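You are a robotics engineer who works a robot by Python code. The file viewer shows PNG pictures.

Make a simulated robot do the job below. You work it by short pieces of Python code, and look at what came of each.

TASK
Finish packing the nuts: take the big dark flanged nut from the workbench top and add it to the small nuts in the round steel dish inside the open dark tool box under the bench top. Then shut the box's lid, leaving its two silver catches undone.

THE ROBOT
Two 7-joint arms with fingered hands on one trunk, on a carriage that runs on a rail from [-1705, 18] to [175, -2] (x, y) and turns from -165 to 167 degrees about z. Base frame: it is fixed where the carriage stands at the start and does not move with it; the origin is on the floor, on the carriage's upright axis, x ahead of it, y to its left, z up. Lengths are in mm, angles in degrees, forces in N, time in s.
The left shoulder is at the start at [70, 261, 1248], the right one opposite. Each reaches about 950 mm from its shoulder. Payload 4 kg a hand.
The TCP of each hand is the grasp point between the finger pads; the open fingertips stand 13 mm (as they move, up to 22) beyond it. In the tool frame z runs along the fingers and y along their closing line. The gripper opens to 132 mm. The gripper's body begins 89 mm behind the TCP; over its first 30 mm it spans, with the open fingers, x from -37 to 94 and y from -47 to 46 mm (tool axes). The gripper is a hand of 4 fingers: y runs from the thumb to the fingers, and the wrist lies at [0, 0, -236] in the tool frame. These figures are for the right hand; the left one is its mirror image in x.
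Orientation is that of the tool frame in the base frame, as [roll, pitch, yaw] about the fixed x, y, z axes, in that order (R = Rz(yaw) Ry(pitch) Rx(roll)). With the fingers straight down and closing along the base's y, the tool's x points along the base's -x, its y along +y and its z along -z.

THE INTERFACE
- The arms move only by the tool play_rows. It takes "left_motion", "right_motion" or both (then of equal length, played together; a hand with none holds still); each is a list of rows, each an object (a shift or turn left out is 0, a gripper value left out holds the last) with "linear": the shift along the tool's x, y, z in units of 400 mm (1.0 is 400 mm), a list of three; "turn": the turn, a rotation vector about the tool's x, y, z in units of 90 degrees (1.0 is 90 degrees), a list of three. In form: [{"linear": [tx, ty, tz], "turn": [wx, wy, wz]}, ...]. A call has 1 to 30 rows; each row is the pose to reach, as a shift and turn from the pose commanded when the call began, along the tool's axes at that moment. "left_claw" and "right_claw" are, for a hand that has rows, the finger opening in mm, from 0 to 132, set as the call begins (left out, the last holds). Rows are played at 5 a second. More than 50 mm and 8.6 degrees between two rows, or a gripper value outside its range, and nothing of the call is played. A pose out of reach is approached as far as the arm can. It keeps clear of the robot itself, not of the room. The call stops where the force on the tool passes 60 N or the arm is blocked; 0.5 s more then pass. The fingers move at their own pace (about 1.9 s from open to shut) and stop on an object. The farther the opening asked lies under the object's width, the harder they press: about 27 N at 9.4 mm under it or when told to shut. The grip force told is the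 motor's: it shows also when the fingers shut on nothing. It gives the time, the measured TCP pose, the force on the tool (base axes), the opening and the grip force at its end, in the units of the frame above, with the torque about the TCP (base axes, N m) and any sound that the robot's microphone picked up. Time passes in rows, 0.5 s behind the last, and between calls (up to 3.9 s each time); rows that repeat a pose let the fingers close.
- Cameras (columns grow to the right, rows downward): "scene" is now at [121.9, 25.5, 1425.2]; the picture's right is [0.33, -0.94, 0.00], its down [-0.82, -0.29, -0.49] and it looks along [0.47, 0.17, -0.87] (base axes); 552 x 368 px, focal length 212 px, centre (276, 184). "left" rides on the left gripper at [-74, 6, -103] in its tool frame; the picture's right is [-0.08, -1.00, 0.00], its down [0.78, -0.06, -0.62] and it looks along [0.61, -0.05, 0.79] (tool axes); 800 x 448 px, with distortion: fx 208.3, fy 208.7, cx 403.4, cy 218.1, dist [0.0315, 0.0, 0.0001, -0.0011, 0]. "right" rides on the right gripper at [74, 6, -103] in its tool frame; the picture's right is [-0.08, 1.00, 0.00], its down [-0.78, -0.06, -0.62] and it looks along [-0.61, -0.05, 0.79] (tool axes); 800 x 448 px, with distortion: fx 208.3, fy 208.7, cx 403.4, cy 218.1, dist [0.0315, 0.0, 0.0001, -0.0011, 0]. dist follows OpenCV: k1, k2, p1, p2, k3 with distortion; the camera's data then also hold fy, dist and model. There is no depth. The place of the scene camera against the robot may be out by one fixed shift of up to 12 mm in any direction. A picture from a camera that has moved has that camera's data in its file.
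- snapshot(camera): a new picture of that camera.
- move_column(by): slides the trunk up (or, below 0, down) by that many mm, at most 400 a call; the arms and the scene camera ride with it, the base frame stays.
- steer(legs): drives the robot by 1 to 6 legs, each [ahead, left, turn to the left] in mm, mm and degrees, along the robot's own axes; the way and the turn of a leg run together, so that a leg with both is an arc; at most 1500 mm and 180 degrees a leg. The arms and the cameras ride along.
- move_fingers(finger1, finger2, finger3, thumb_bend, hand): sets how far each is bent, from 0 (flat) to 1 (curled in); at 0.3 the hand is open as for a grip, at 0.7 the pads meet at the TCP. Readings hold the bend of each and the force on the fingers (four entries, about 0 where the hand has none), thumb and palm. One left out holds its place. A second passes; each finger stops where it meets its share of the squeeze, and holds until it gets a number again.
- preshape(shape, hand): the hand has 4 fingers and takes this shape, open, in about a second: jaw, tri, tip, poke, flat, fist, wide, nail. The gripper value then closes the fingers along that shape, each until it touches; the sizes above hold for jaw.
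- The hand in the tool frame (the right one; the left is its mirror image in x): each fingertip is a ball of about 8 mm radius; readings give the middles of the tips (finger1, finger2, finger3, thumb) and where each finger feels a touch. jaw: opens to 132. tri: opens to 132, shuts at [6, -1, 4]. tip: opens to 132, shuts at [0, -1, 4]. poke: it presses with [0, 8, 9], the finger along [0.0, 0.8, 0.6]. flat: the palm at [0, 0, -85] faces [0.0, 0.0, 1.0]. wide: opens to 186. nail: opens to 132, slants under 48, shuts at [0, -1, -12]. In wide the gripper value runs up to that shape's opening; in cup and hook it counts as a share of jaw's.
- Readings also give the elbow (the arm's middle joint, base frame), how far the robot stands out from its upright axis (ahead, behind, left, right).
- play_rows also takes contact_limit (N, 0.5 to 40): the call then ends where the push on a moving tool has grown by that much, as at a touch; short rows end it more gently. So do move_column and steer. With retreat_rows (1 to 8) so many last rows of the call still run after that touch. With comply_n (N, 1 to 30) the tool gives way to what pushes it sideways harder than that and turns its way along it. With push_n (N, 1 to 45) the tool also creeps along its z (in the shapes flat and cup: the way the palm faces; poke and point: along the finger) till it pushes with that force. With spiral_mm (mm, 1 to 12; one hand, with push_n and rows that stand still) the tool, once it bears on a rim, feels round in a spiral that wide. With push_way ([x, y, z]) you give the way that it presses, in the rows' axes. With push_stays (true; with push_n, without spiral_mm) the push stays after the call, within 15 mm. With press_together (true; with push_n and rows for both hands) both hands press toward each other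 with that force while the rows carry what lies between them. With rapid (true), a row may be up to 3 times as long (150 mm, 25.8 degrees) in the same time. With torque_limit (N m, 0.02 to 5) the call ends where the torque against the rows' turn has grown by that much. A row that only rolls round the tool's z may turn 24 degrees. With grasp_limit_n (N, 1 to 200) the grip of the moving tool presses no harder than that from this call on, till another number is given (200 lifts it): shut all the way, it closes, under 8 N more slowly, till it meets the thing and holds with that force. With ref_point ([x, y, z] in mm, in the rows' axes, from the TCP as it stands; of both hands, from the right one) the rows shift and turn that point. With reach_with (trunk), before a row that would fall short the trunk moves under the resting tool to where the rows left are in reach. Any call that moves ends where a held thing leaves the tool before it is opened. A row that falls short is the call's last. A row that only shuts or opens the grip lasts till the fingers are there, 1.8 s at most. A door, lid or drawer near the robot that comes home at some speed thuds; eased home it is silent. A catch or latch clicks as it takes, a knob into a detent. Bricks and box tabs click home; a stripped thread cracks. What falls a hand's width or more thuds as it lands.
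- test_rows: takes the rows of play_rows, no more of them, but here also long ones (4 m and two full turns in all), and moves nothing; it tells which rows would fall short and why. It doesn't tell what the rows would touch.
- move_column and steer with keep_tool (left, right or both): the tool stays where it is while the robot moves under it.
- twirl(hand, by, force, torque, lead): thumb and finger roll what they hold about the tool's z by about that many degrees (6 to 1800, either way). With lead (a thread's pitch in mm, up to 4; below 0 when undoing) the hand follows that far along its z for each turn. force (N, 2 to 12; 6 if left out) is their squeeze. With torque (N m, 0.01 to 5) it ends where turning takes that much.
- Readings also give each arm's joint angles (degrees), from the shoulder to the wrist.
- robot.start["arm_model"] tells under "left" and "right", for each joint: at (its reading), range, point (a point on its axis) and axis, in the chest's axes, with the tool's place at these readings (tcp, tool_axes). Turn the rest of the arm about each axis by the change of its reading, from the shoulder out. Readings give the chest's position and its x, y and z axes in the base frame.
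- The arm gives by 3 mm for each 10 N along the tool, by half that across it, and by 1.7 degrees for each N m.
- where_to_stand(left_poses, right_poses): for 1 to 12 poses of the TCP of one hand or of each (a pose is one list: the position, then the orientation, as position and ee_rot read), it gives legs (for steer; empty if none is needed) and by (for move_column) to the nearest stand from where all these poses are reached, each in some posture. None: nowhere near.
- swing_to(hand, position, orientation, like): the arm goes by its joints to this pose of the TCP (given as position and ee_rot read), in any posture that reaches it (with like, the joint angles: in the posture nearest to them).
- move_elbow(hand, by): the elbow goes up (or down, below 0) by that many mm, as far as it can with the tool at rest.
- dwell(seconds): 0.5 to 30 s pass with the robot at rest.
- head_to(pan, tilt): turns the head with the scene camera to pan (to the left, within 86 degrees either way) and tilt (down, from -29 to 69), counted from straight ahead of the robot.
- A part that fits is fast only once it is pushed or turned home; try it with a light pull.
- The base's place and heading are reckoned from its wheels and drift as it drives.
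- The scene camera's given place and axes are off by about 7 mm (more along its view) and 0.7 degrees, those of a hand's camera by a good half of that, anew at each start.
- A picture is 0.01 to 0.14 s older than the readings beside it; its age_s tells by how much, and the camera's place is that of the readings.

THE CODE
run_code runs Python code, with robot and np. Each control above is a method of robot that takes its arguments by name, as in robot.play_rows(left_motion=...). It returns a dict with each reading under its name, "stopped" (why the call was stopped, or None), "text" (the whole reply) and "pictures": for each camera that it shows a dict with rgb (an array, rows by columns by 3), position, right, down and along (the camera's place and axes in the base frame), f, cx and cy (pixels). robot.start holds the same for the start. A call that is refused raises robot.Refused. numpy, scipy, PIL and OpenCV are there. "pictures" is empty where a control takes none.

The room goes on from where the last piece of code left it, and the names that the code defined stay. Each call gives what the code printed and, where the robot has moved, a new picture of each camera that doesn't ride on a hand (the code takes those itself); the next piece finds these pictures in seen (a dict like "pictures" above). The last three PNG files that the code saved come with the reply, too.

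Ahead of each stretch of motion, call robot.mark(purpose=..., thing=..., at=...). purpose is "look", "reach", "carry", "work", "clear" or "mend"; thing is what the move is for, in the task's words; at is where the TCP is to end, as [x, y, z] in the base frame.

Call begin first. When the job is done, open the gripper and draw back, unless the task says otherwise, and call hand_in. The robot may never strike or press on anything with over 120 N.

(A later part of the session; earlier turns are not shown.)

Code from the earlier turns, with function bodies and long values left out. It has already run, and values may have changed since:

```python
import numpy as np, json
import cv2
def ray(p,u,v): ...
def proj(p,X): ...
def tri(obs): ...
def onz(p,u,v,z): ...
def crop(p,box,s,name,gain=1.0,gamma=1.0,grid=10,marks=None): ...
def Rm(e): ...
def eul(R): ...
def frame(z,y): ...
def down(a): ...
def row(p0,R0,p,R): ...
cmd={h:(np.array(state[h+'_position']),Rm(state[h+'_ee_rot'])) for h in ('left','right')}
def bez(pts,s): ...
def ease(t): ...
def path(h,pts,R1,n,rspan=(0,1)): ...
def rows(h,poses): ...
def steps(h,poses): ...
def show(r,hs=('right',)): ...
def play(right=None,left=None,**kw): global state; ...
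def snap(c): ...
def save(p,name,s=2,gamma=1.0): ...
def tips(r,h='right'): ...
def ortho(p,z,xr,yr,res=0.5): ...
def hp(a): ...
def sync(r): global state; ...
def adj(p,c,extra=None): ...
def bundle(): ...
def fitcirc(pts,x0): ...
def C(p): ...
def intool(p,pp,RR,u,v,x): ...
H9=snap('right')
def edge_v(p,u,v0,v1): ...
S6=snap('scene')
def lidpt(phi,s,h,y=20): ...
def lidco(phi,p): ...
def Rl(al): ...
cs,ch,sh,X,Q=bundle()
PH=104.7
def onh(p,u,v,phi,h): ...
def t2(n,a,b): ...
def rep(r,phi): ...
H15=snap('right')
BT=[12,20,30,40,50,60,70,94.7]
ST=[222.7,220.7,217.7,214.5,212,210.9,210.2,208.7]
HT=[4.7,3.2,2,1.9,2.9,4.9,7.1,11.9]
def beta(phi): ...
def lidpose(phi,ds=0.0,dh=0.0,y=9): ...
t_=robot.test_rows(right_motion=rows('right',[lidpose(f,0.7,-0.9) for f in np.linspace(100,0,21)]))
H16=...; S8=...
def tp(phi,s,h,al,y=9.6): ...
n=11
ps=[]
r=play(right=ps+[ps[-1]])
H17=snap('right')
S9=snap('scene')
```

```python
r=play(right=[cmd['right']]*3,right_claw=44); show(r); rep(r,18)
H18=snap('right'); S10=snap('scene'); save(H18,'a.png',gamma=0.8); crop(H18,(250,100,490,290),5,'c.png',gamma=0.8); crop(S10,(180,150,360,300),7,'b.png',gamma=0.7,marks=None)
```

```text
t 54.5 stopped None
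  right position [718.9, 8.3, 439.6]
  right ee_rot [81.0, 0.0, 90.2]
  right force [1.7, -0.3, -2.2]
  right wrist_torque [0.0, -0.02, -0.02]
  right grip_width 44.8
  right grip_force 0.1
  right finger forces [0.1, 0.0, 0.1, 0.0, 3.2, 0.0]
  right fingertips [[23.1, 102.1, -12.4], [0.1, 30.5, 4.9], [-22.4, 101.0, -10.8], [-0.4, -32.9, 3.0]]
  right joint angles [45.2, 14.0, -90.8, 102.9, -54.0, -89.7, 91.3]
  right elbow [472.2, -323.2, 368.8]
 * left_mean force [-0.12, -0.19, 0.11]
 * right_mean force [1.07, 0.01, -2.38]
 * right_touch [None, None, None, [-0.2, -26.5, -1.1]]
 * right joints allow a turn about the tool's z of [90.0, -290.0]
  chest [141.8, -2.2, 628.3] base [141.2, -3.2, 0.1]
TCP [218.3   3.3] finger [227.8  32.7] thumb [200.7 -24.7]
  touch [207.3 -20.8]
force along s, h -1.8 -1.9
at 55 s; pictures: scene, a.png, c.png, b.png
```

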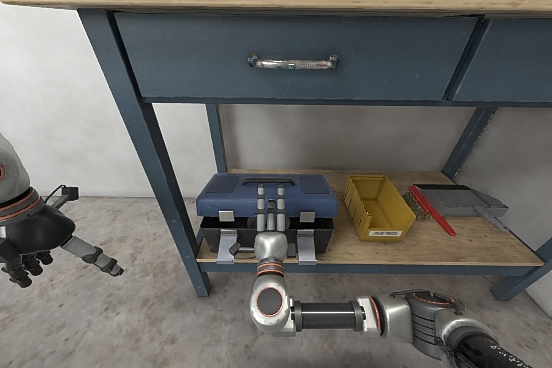

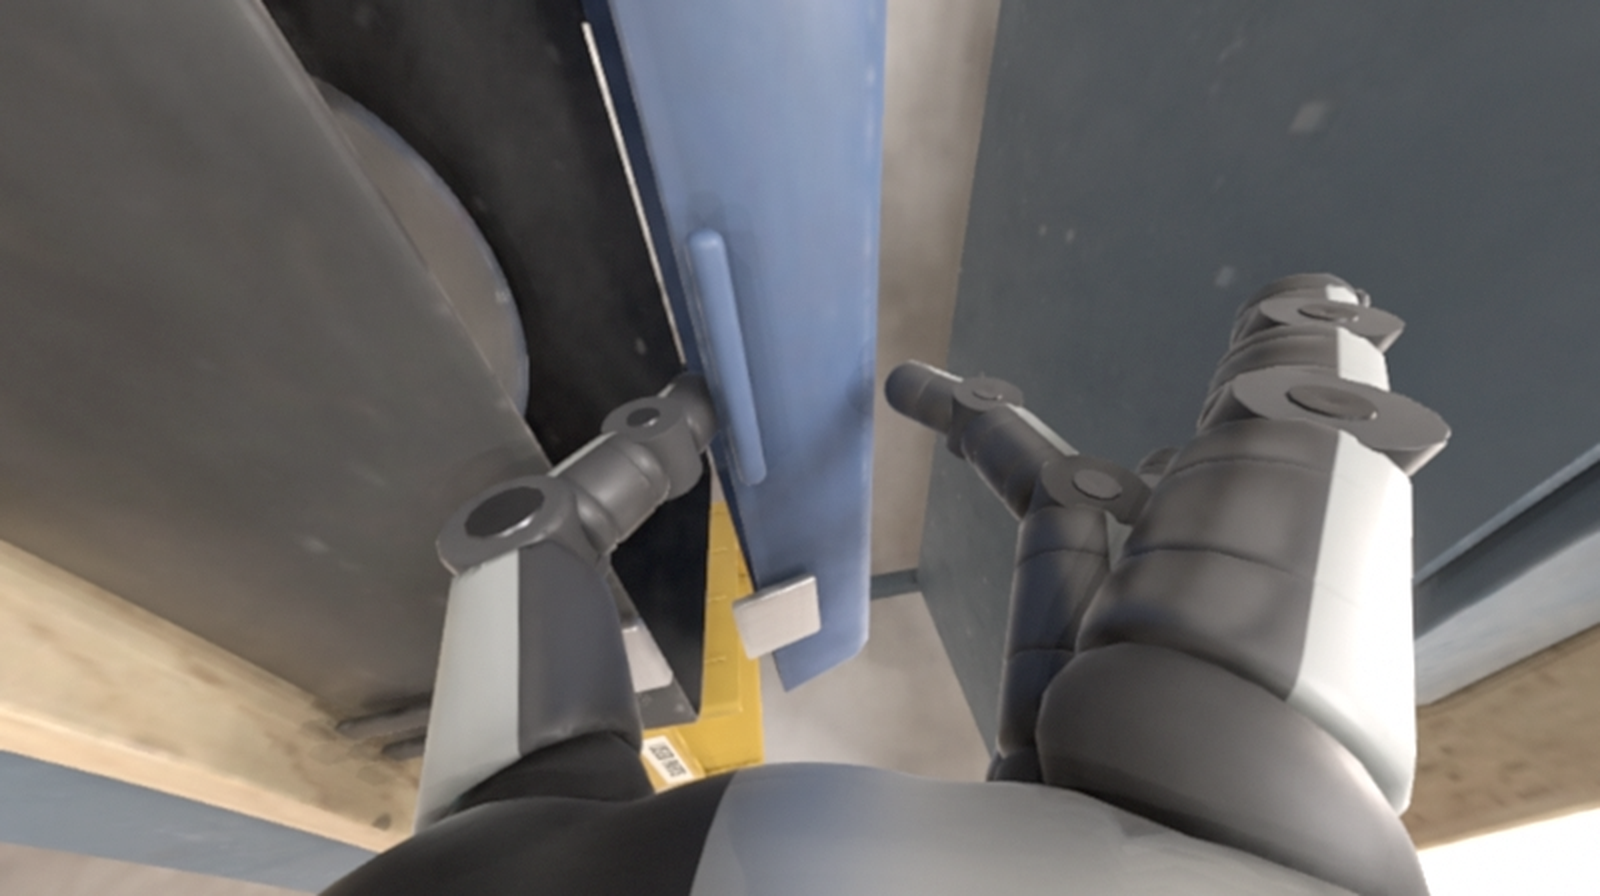

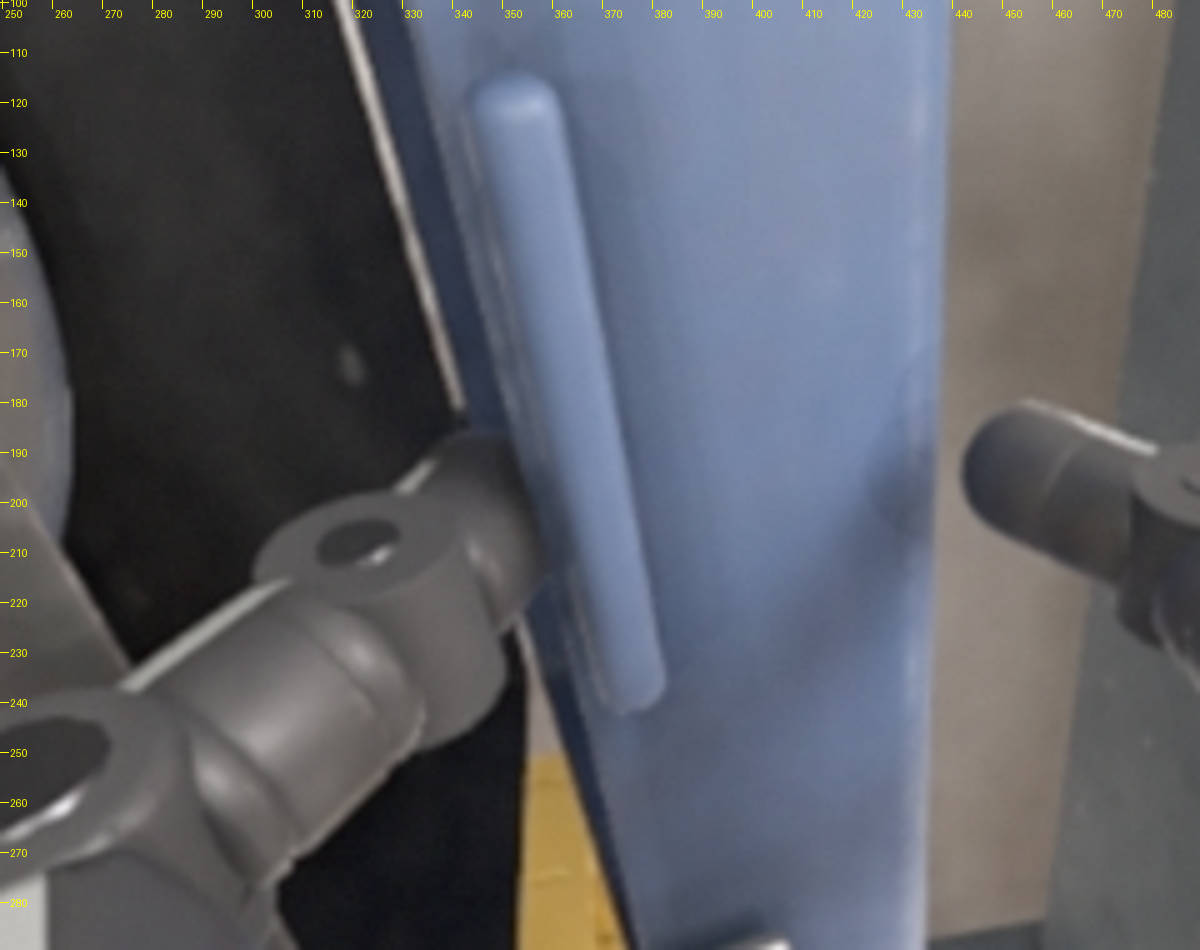

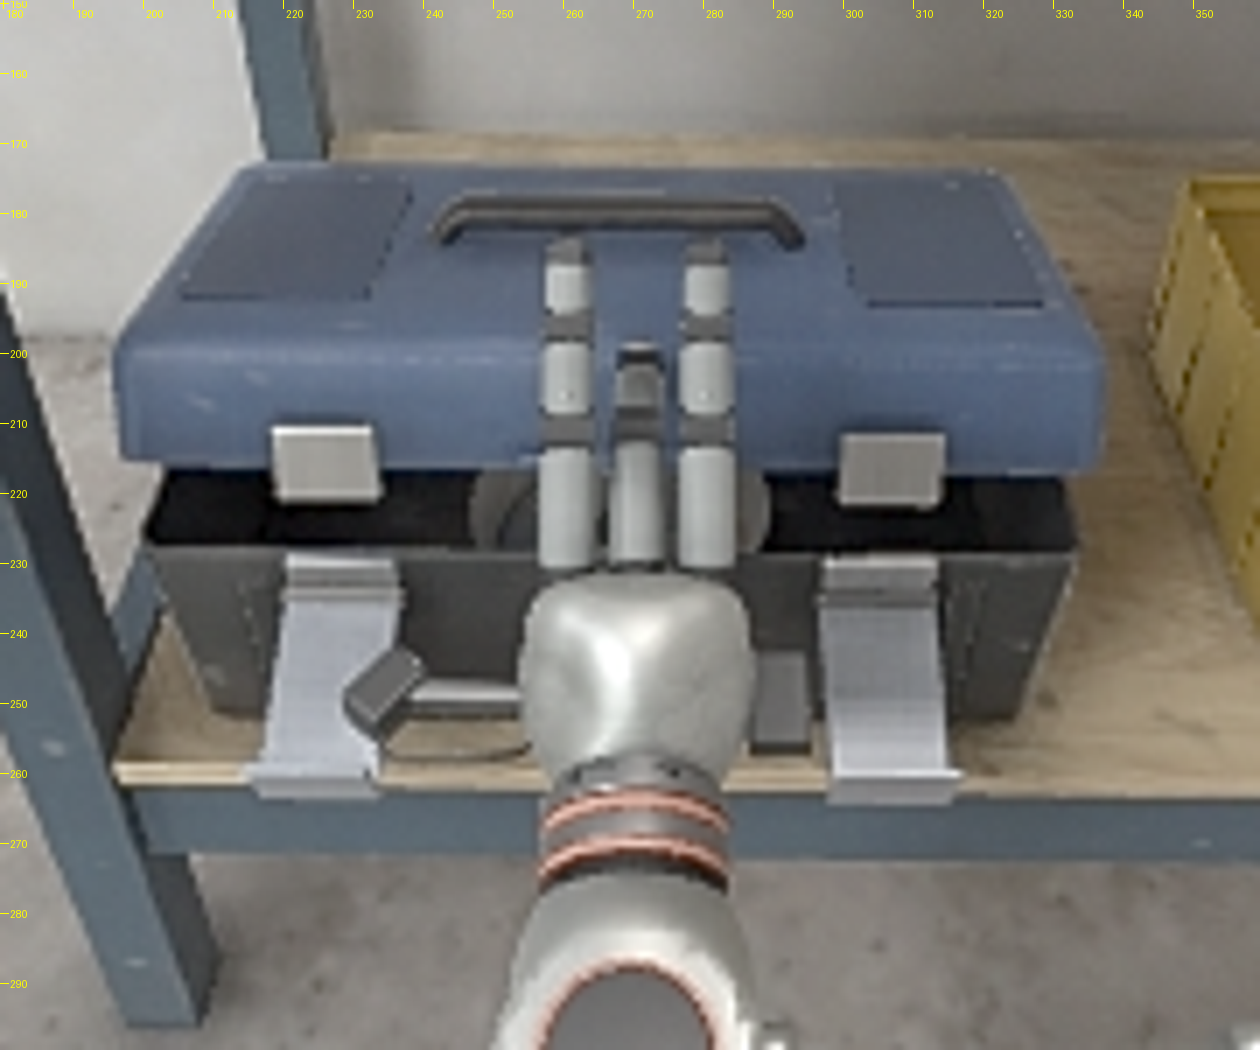

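```python
print('wspot1 pred',[proj(C(h),X['wspot1']).round(1) for h in (H16,H17,H18)],'seen (271.5,187),(317.5,173.5),(320,172.5)')
print('FR pred',[proj(C(h),X['FR']).round(1) for h in (H17,H18)],'seen (347.5,361),(349,359)')
def line2d(p,u,v):
    o,d=ray(C(p),u,v); return o[[0,2]],d[[0,2]]/np.linalg.norm(d[[0,2]]),o,d
def atz(p,u,v,z): return onz(C(p),u,v,z)
for z in (366,368,370): print(z,'H18 rim',atz(H18,225,147,z),atz(H18,270,228,z),'H17',atz(H17,266,222,z),'H16',atz(H16,100,391,z),atz(H16,170,413,z),'H9',atz(H9,420,227.5,z))
crop(H18,(130,40,300,250),5,'a.png',gamma=0.6); crop(H16,(0,340,230,448),6,'b.png',gamma=0.6)
print('tab ends H18',[ (lidco(12.3,(lambda o,d:o+d*(y-o[1])/d[1])(*ray(C(H18),u,v)))).round(1) for u,v,y in ((353,119,54),(377,240,-12))])
print('box shift in scene px'); 
for a in (S6,S8,S9,S10):
    g0=cv2.cvtColor(S6['rgb'],cv2.COLOR_RGB2GRAY).astype(np.float32); g1=cv2.cvtColor(a['rgb'],cv2.COLOR_RGB2GRAY).astype(np.float32)
    o=[]
    for (x0,y0,x1,y1) in ((203,226,226,256),(305,227,335,256),(345,175,415,243)):
        W=np.eye(2,3,dtype=np.float32); W[0,2]=x0; W[1,2]=y0
        try:
            _,W=cv2.findTransformECC(g0[y0:y1,x0:x1],g1,W,cv2.MOTION_TRANSLATION); o.append((W[:,2]-[x0,y0]).round(2))
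        except Exception as e: o.append(None)
    print(o)
```

```text
wspot1 pred [array([270.8, 187.6]), array([316.6, 172.2]), array([318.6, 171.8])] seen (271.5,187),(317.5,173.5),(320,172.5)
FR pred [array([345.9, 357.1]), array([345.8, 356.3])] seen (347.5,361),(349,359)
366 H18 rim [722.3  50.3 366. ] [719.1   7.7 366. ] H17 [719.9  11.9 366. ] H16 [718.8 -72.5 366. ] [ 718. -129.  366.] H9 [718.5   1.  366. ]
368 H18 rim [719.   51.1 368. ] [716.  10. 368.] H17 [716.7  14.  368. ] H16 [718.7 -70.9 368. ] [ 717.9 -126.9  368. ] H9 [716.7   0.9 368. ]
370 H18 rim [715.8  52.  370. ] [712.8  12.2 370. ] H17 [713.5  16.2 370. ] H16 [718.6 -69.4 370. ] [ 717.8 -124.8  370. ] H9 [715.    0.8 370. ]
tab ends H18 [array([198.3,   8.9]), array([214.2,   6.4])]
box shift in scene px
[array([-0.01,  0.06]), array([ 0.01, -0.03]), array([-0.03,  0.05])]
[array([0.1 , 0.25]), array([ 0.35, -8.9 ]), None]
[array([0.33, 0.69]), array([0.34, 0.15]), None]
[array([0.32, 0.7 ]), array([0.34, 0.21]), None]
at 55 s; pictures: a.png, b.png
```

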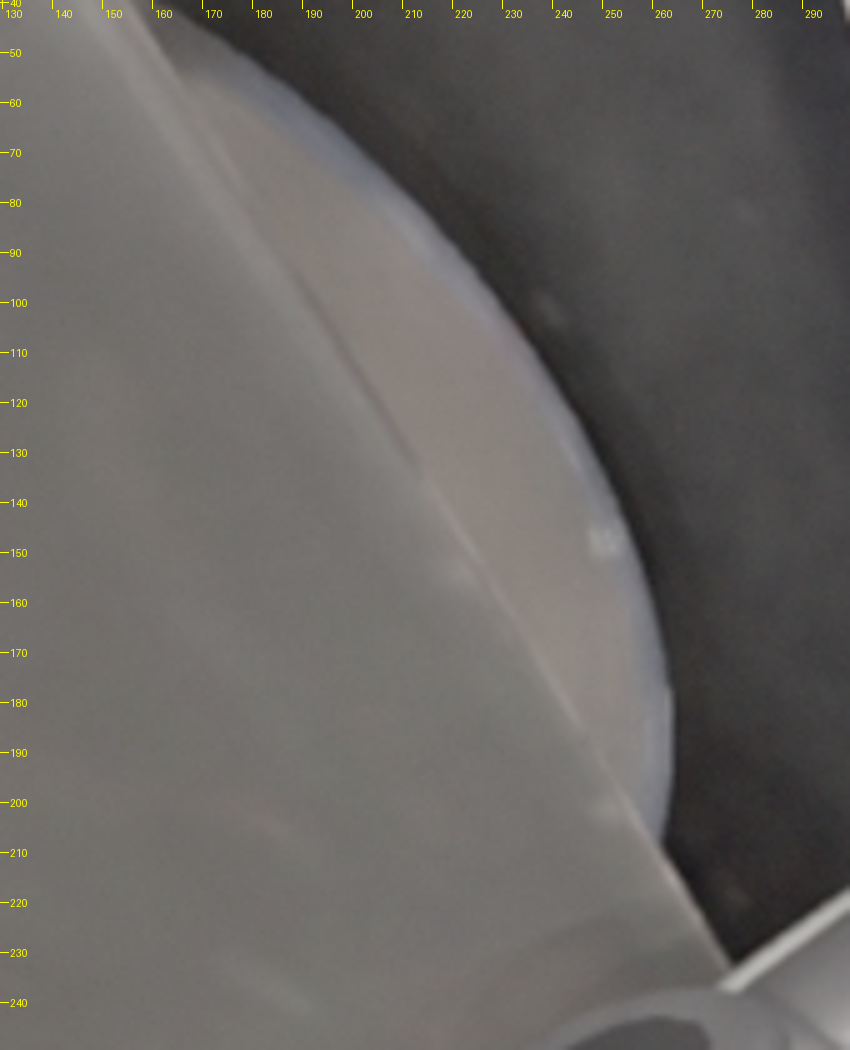

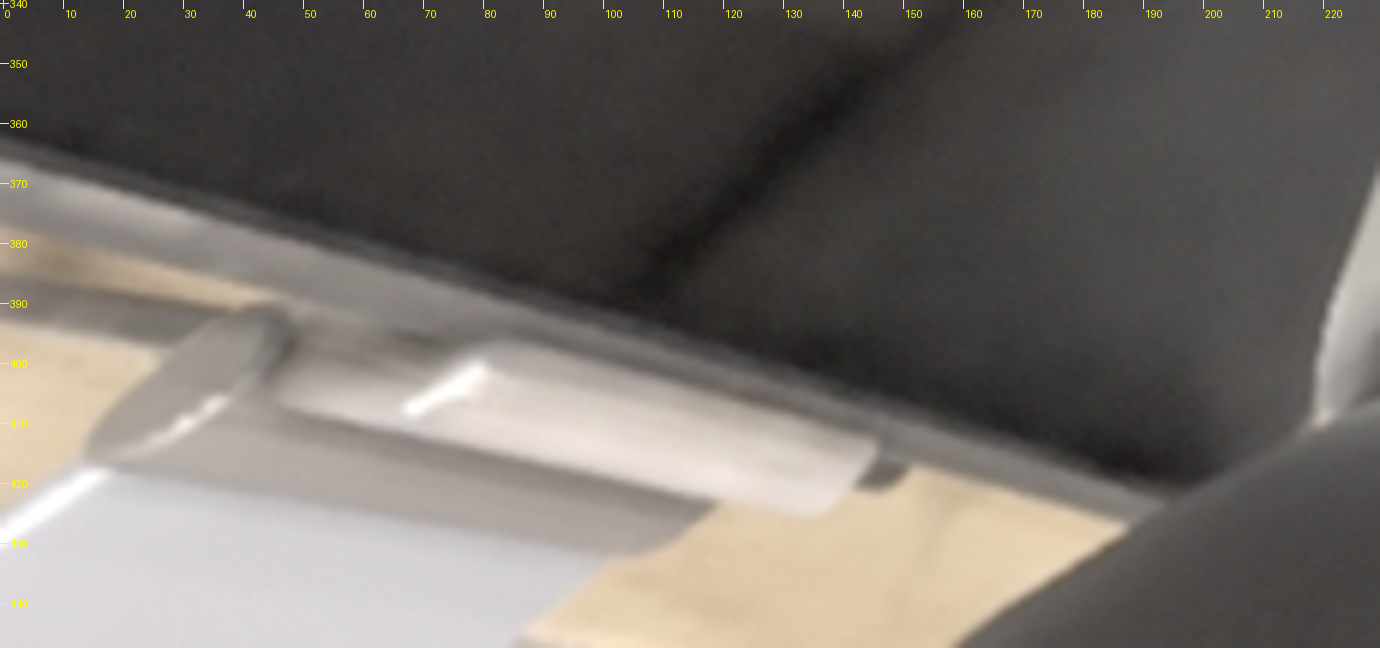

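```python
TH=np.array([0,-42,3.5])
def byball(x,z,al,y=9.3):
    R=Rl(al); return (np.array([x,y,z])-R@TH,R)
b0=cmd['right'][0]+cmd['right'][1]@TH; print('ball cmd',b0)
keys=[(728.6,399.5,9),(728.6,400.5,8),(728,400.5,3.5),(727,400,-3),(725.5,399.5,-9),(723,399,-13),(719.5,398,-15),(716,397,-15),(712.5,395.5,-15),(710,394.5,-15),(709.5,394,-15)]
ps=[byball(*k) for k in keys]
print(steps('right',ps), ps[0][0],cmd['right'][0], ps[-1][0])
t_=robot.test_rows(right_motion=rows('right',ps+[byball(705,350,-15)])); print(t_['text'])
if 'every row is in reach' in t_['text']:
    r=play(right=ps+[ps[-1]],right_claw=64); show(r); rep(r,8); print(np.round(tips(r),1))
    H19=snap('right'); S11=snap('scene'); save(H19,'a.png',gamma=0.8); crop(H19,(240,100,440,270),6,'c.png',gamma=0.7); crop(S11,(180,150,360,300),7,'b.png',gamma=0.7,marks=None)
```

```text
ball cmd [730.25326412   9.6        402.0172305 ]
(np.float64(3.8078865529319543), np.float64(6.500000000000001)) [718.57284328   9.3        440.43538968] [720.22610739   9.6        442.95262018] [716.9896595    9.3        435.47475136]
every row is in reach
right fingertips at the last pose, as now bent (base frame): [[727.0, 31.0, 492.0], [725.0, 8.0, 418.0], [728.0, -15.0, 491.0], [706.0, 9.0, 358.0]]
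t 57.3 stopped None
  right position [717.4, 7.5, 434.1]
  right ee_rot [105.0, -0.2, 90.3]
  right force [-1.2, -0.2, -2.1]
  right wrist_torque [0.02, 0.01, 0.03]
  right grip_width 62.8
  right grip_force 0.0
  right finger forces [0.0, 0.1, 0.0, 0.0, 2.5, 0.0]
  right fingertips [[23.1, 102.1, -12.4], [-0.1, 39.9, 4.9], [-22.4, 101.0, -10.8], [-0.1, -42.0, 3.5]]
  right joint angles [44.5, 10.8, -81.6, 114.7, -28.9, -97.7, 76.1]
  right elbow [473.8, -302.6, 368.6]
 * right_touch [None, None, None, [0.3, -34.4, 7.0]]
 * right joints allow a turn about the tool's z of [120.0, -330.0]
  chest [141.3, -2.1, 627.6] base [141.2, -3.2, 0.1]
TCP [215.1  35.5] finger [205.4  74.5] thumb [216.8  -6.6]
  touch [212.4   0.5]
force along s, h 0.9 -2.2
[[731.7  30.3 536. ]
 [732.5   7.3 471.4]
 [733.2 -15.2 534.4]
 [709.9   7.5 392.6]]
at 57 s; pictures: scene, a.png, c.png, b.png
```

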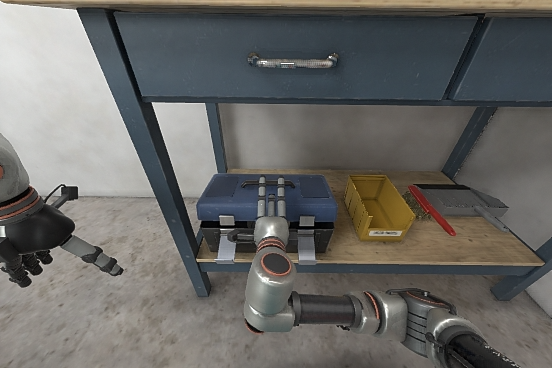

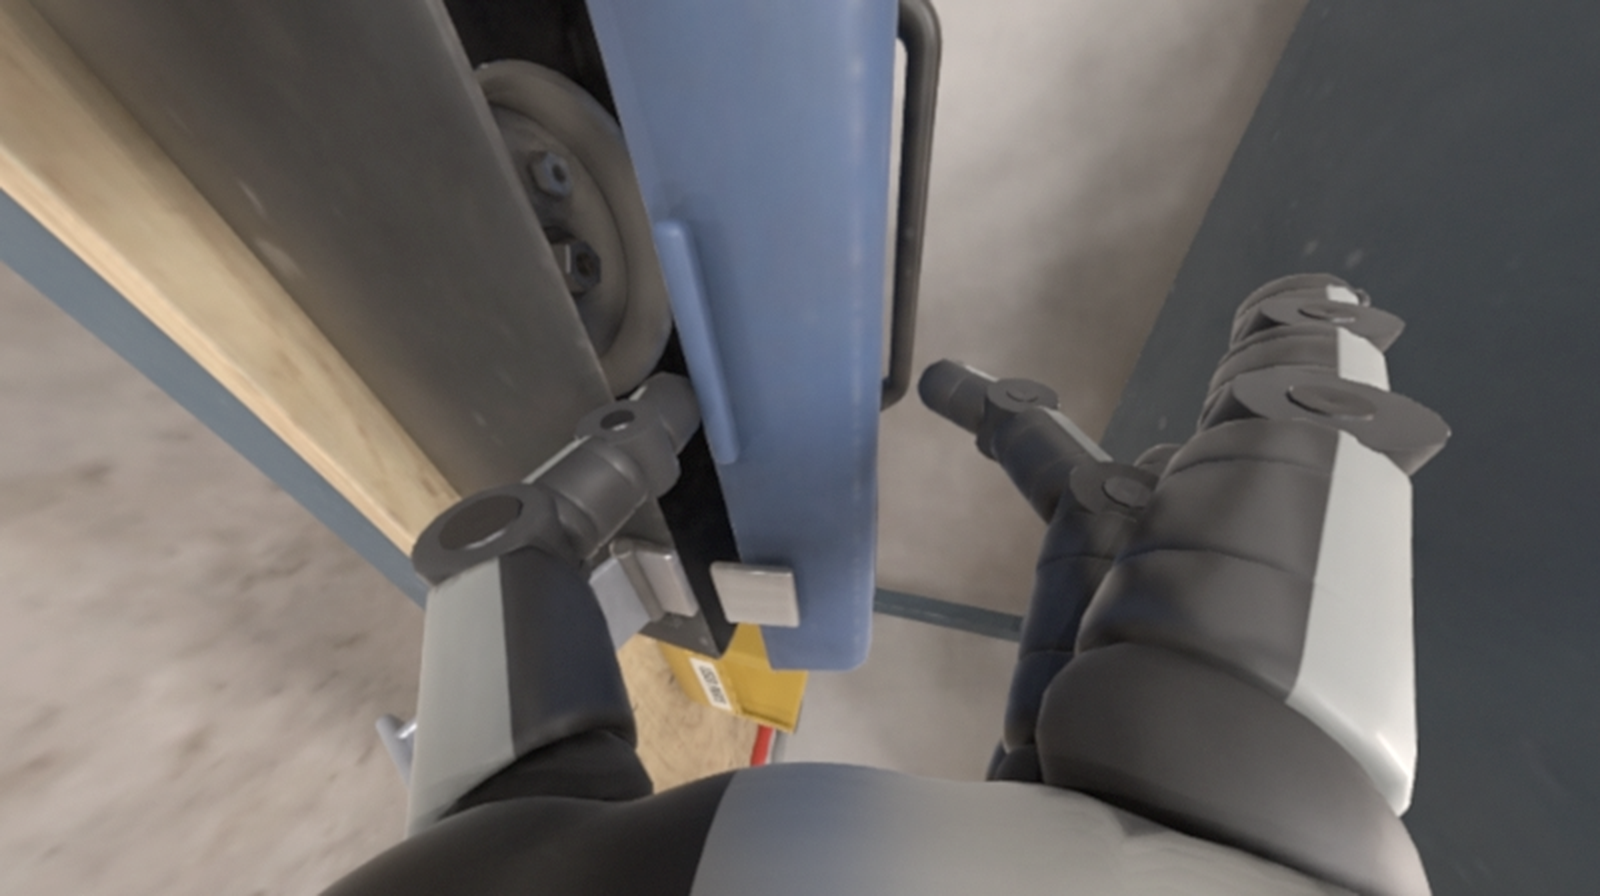

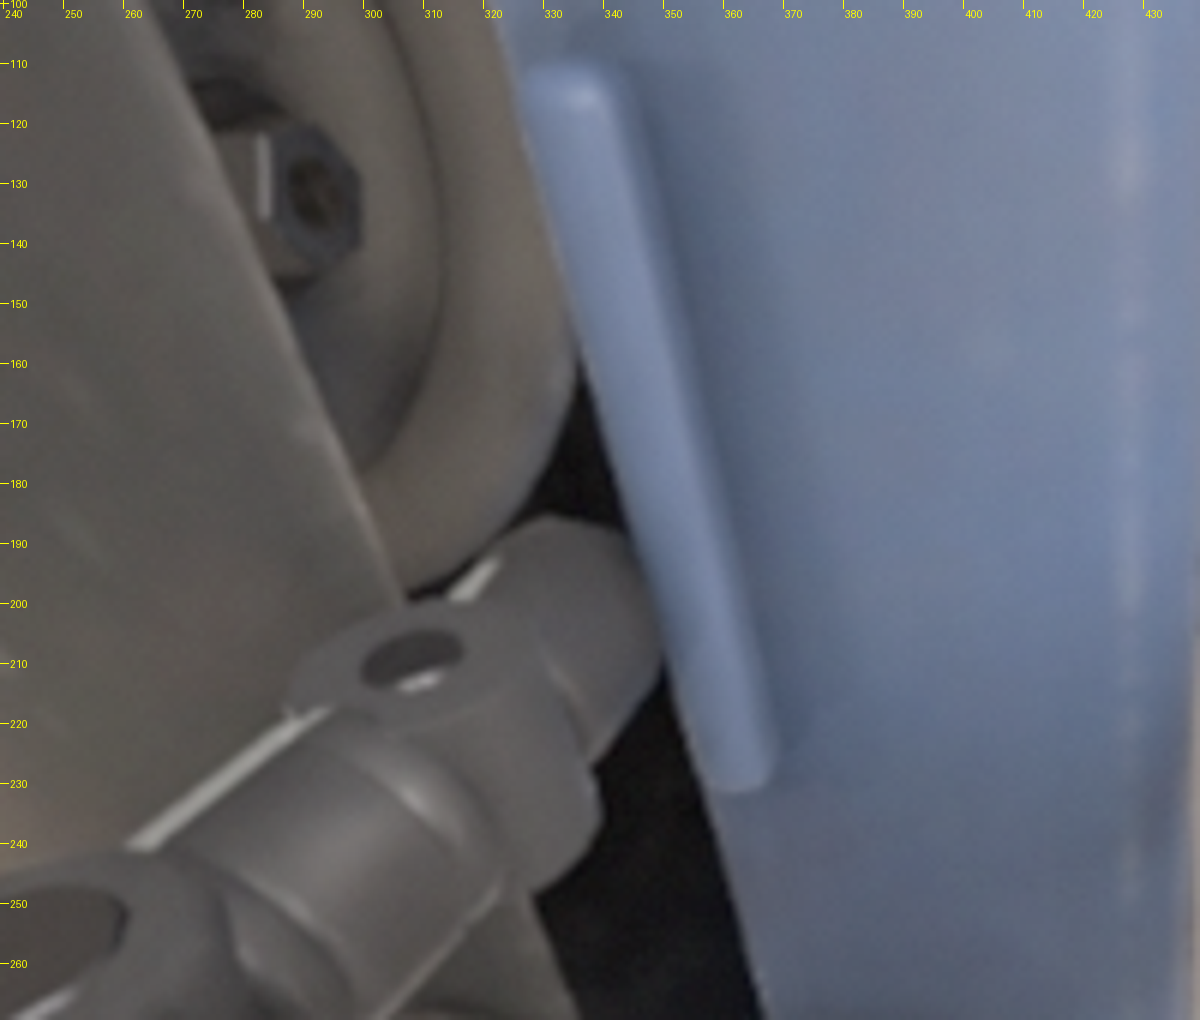

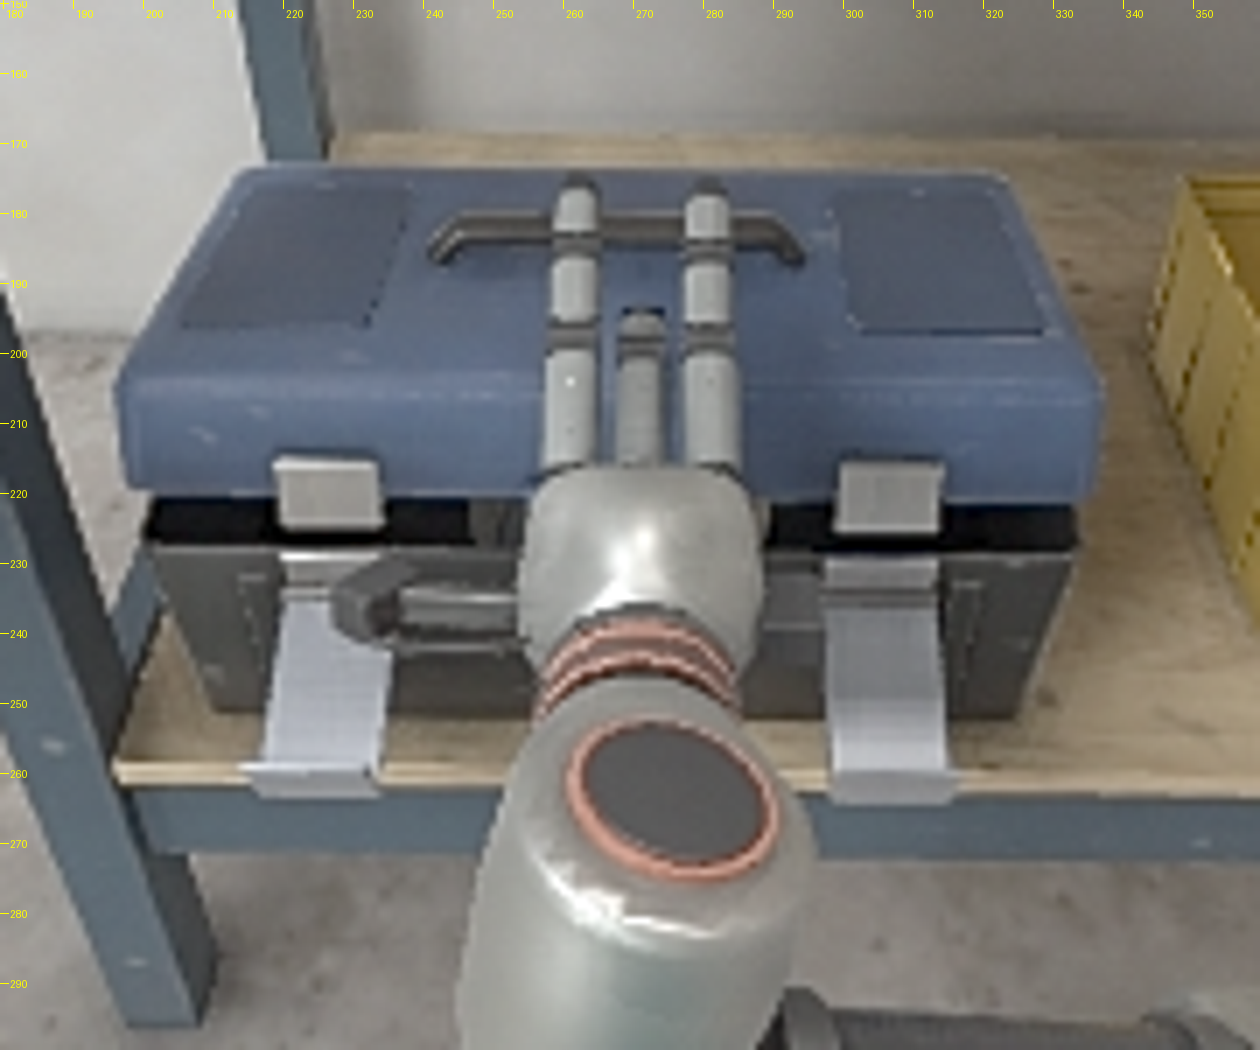

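```python
keys=[(708,392),(706.3,388),(705.2,383),(704.5,378),(704.2,374),(704.1,370.5),(704,367.5),(704,364.5),(704,361.5),(703.5,358)]
ps=[byball(x,z,-15) for x,z in keys]
r=play(right=ps+[ps[-1]]*2,contact_limit=6); show(r); rep(r,0); print(np.round(tips(r),1)); print([l for l in r['text'].split('\n') if 'sound' in l or 'heard' in l or 'thud' in l or 'click' in l])
H20=snap('right'); S12=snap('scene'); save(H20,'a.png',gamma=0.8); crop(S12,(180,150,360,300),7,'b.png',gamma=0.7,marks=None)
```

```text
t 59.6 stopped stopped in row 9 (right hand): the force on the tool changed by as much as was asked; the commanded pose now lies on the row's line, as far along as the tool got
  right position [710.7, 8.9, 409.2]
  right ee_rot [105.0, -0.2, 90.3]
  right force [-0.8, -0.1, 0.6]
  right wrist_torque [0.08, 0.03, 0.03]
  right grip_width 69.3
  right grip_force 0.0
  right finger forces [0.1, 0.0, 0.0, 0.1, 0.0, 0.1]
  right fingertips [[23.1, 102.1, -12.4], [-0.1, 39.9, 4.9], [-22.4, 101.0, -10.8], [0.5, -47.3, 3.7]]
  right joint angles [42.6, 11.7, -83.6, 113.1, -31.2, -96.1, 78.8]
  right elbow [466.1, -310.0, 355.4]
 * right joints allow a turn about the tool's z of [120.0, -330.0]
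 * heard click
 * stopped in row 9 (right hand) the force on the tool changed by as much as was asked; the commanded pose now lies on the row's line, as far along as the tool got
  chest [141.2, -2.1, 628.0] base [141.2, -3.2, 0.1]
TCP [214.8  40.2] finger [199.7  77.5] thumb [223.5  -6.4]
force along s, h 0.8 0.6
[[725.   31.7 511.1]
 [725.8   8.7 446.5]
 [726.5 -13.8 509.5]
 [702.    9.5 362.6]]
['heard: click']
at 60 s; pictures: scene, a.png, b.png
```

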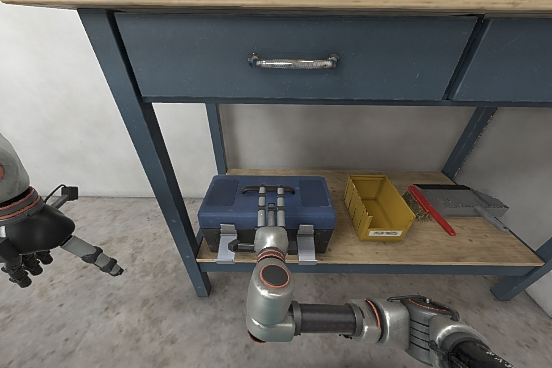

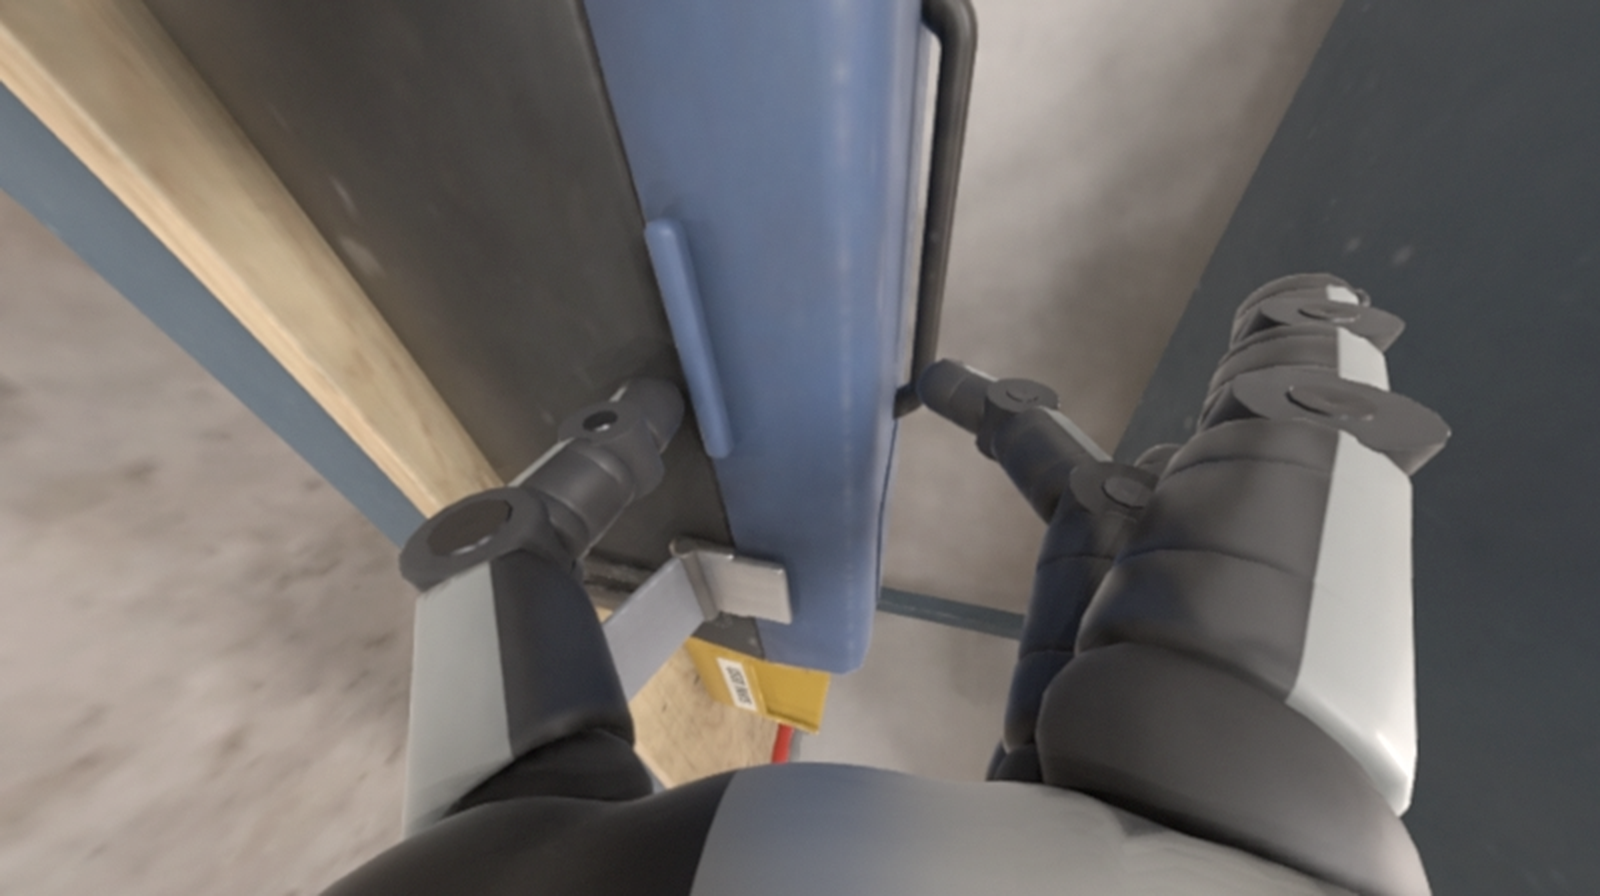

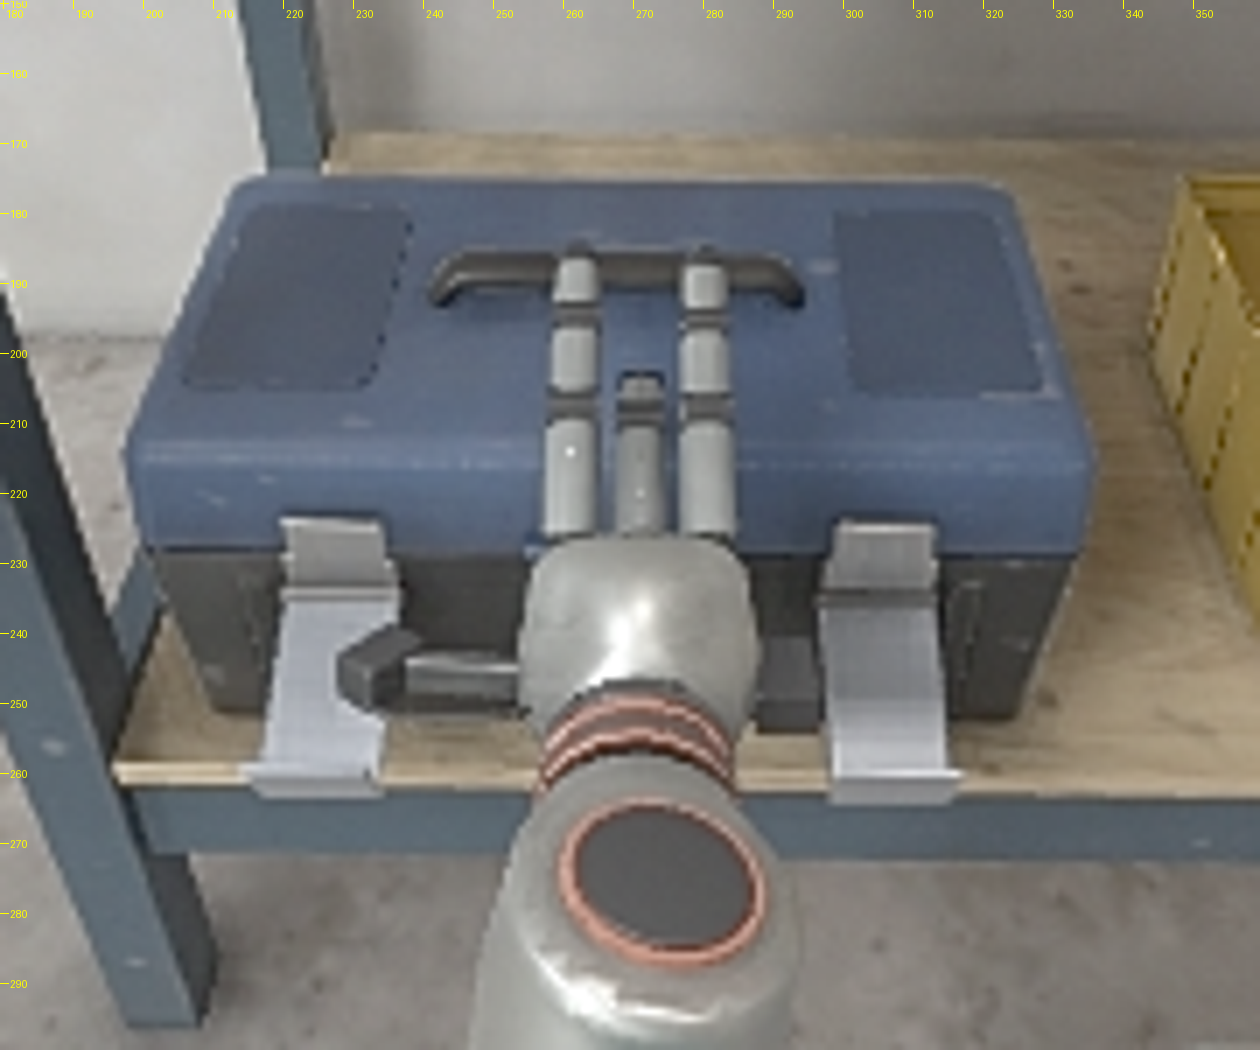

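```python
robot.mark(purpose='clear',thing="tool box's lid",at=[610,5,465])
pr=path('right',[[660,9,408],[610,5,465]],Rl(-22),8,rspan=(0.3,1))
t_=robot.test_rows(right_motion=rows('right',pr)); print(t_['text'])
if 'every row is in reach' in t_['text']:
    r=play(right=pr,right_claw=132,grasp_limit_n=200); show(r); print([l for l in r['text'].split('\n') if 'heard' in l])
    H21=snap('right'); S13=snap('scene'); save(H21,'a.png',gamma=0.8); crop(S13,(170,140,540,310),4,'b.png',gamma=0.7,grid=20); save(snap('left'),'c.png',gamma=0.8)
```

```text
every row is in reach
right fingertips at the last pose, as now bent (base frame): [[637.0, 28.0, 563.0], [630.0, 5.0, 500.0], [638.0, -18.0, 562.0], [596.0, 5.0, 419.0]]
t 61.8 stopped None
  right position [610.6, 4.3, 463.1]
  right ee_rot [111.9, 0.1, 89.9]
  right force [0.7, 0.0, 0.2]
  right wrist_torque [0.0, -0.05, 0.0]
  right grip_width 131.2
  right grip_force 0.1
  right finger forces [0.0, 0.0, 0.0, 0.0, 0.0, 0.0]
  right fingertips [[23.1, 102.1, -12.4], [-0.2, 73.9, 6.3], [-22.4, 101.0, -10.8], [-0.1, -75.8, 3.1]]
  right joint angles [29.6, -1.3, -75.5, 127.7, -40.7, -111.5, 54.0]
  right elbow [398.0, -227.6, 308.7]
 * right joints allow a turn about the tool's z of [30.0, -230.0]
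  chest [141.2, -2.2, 627.4] base [141.2, -3.1, 0.1]
[]
at 62 s; pictures: scene, a.png, b.png, c.png
```

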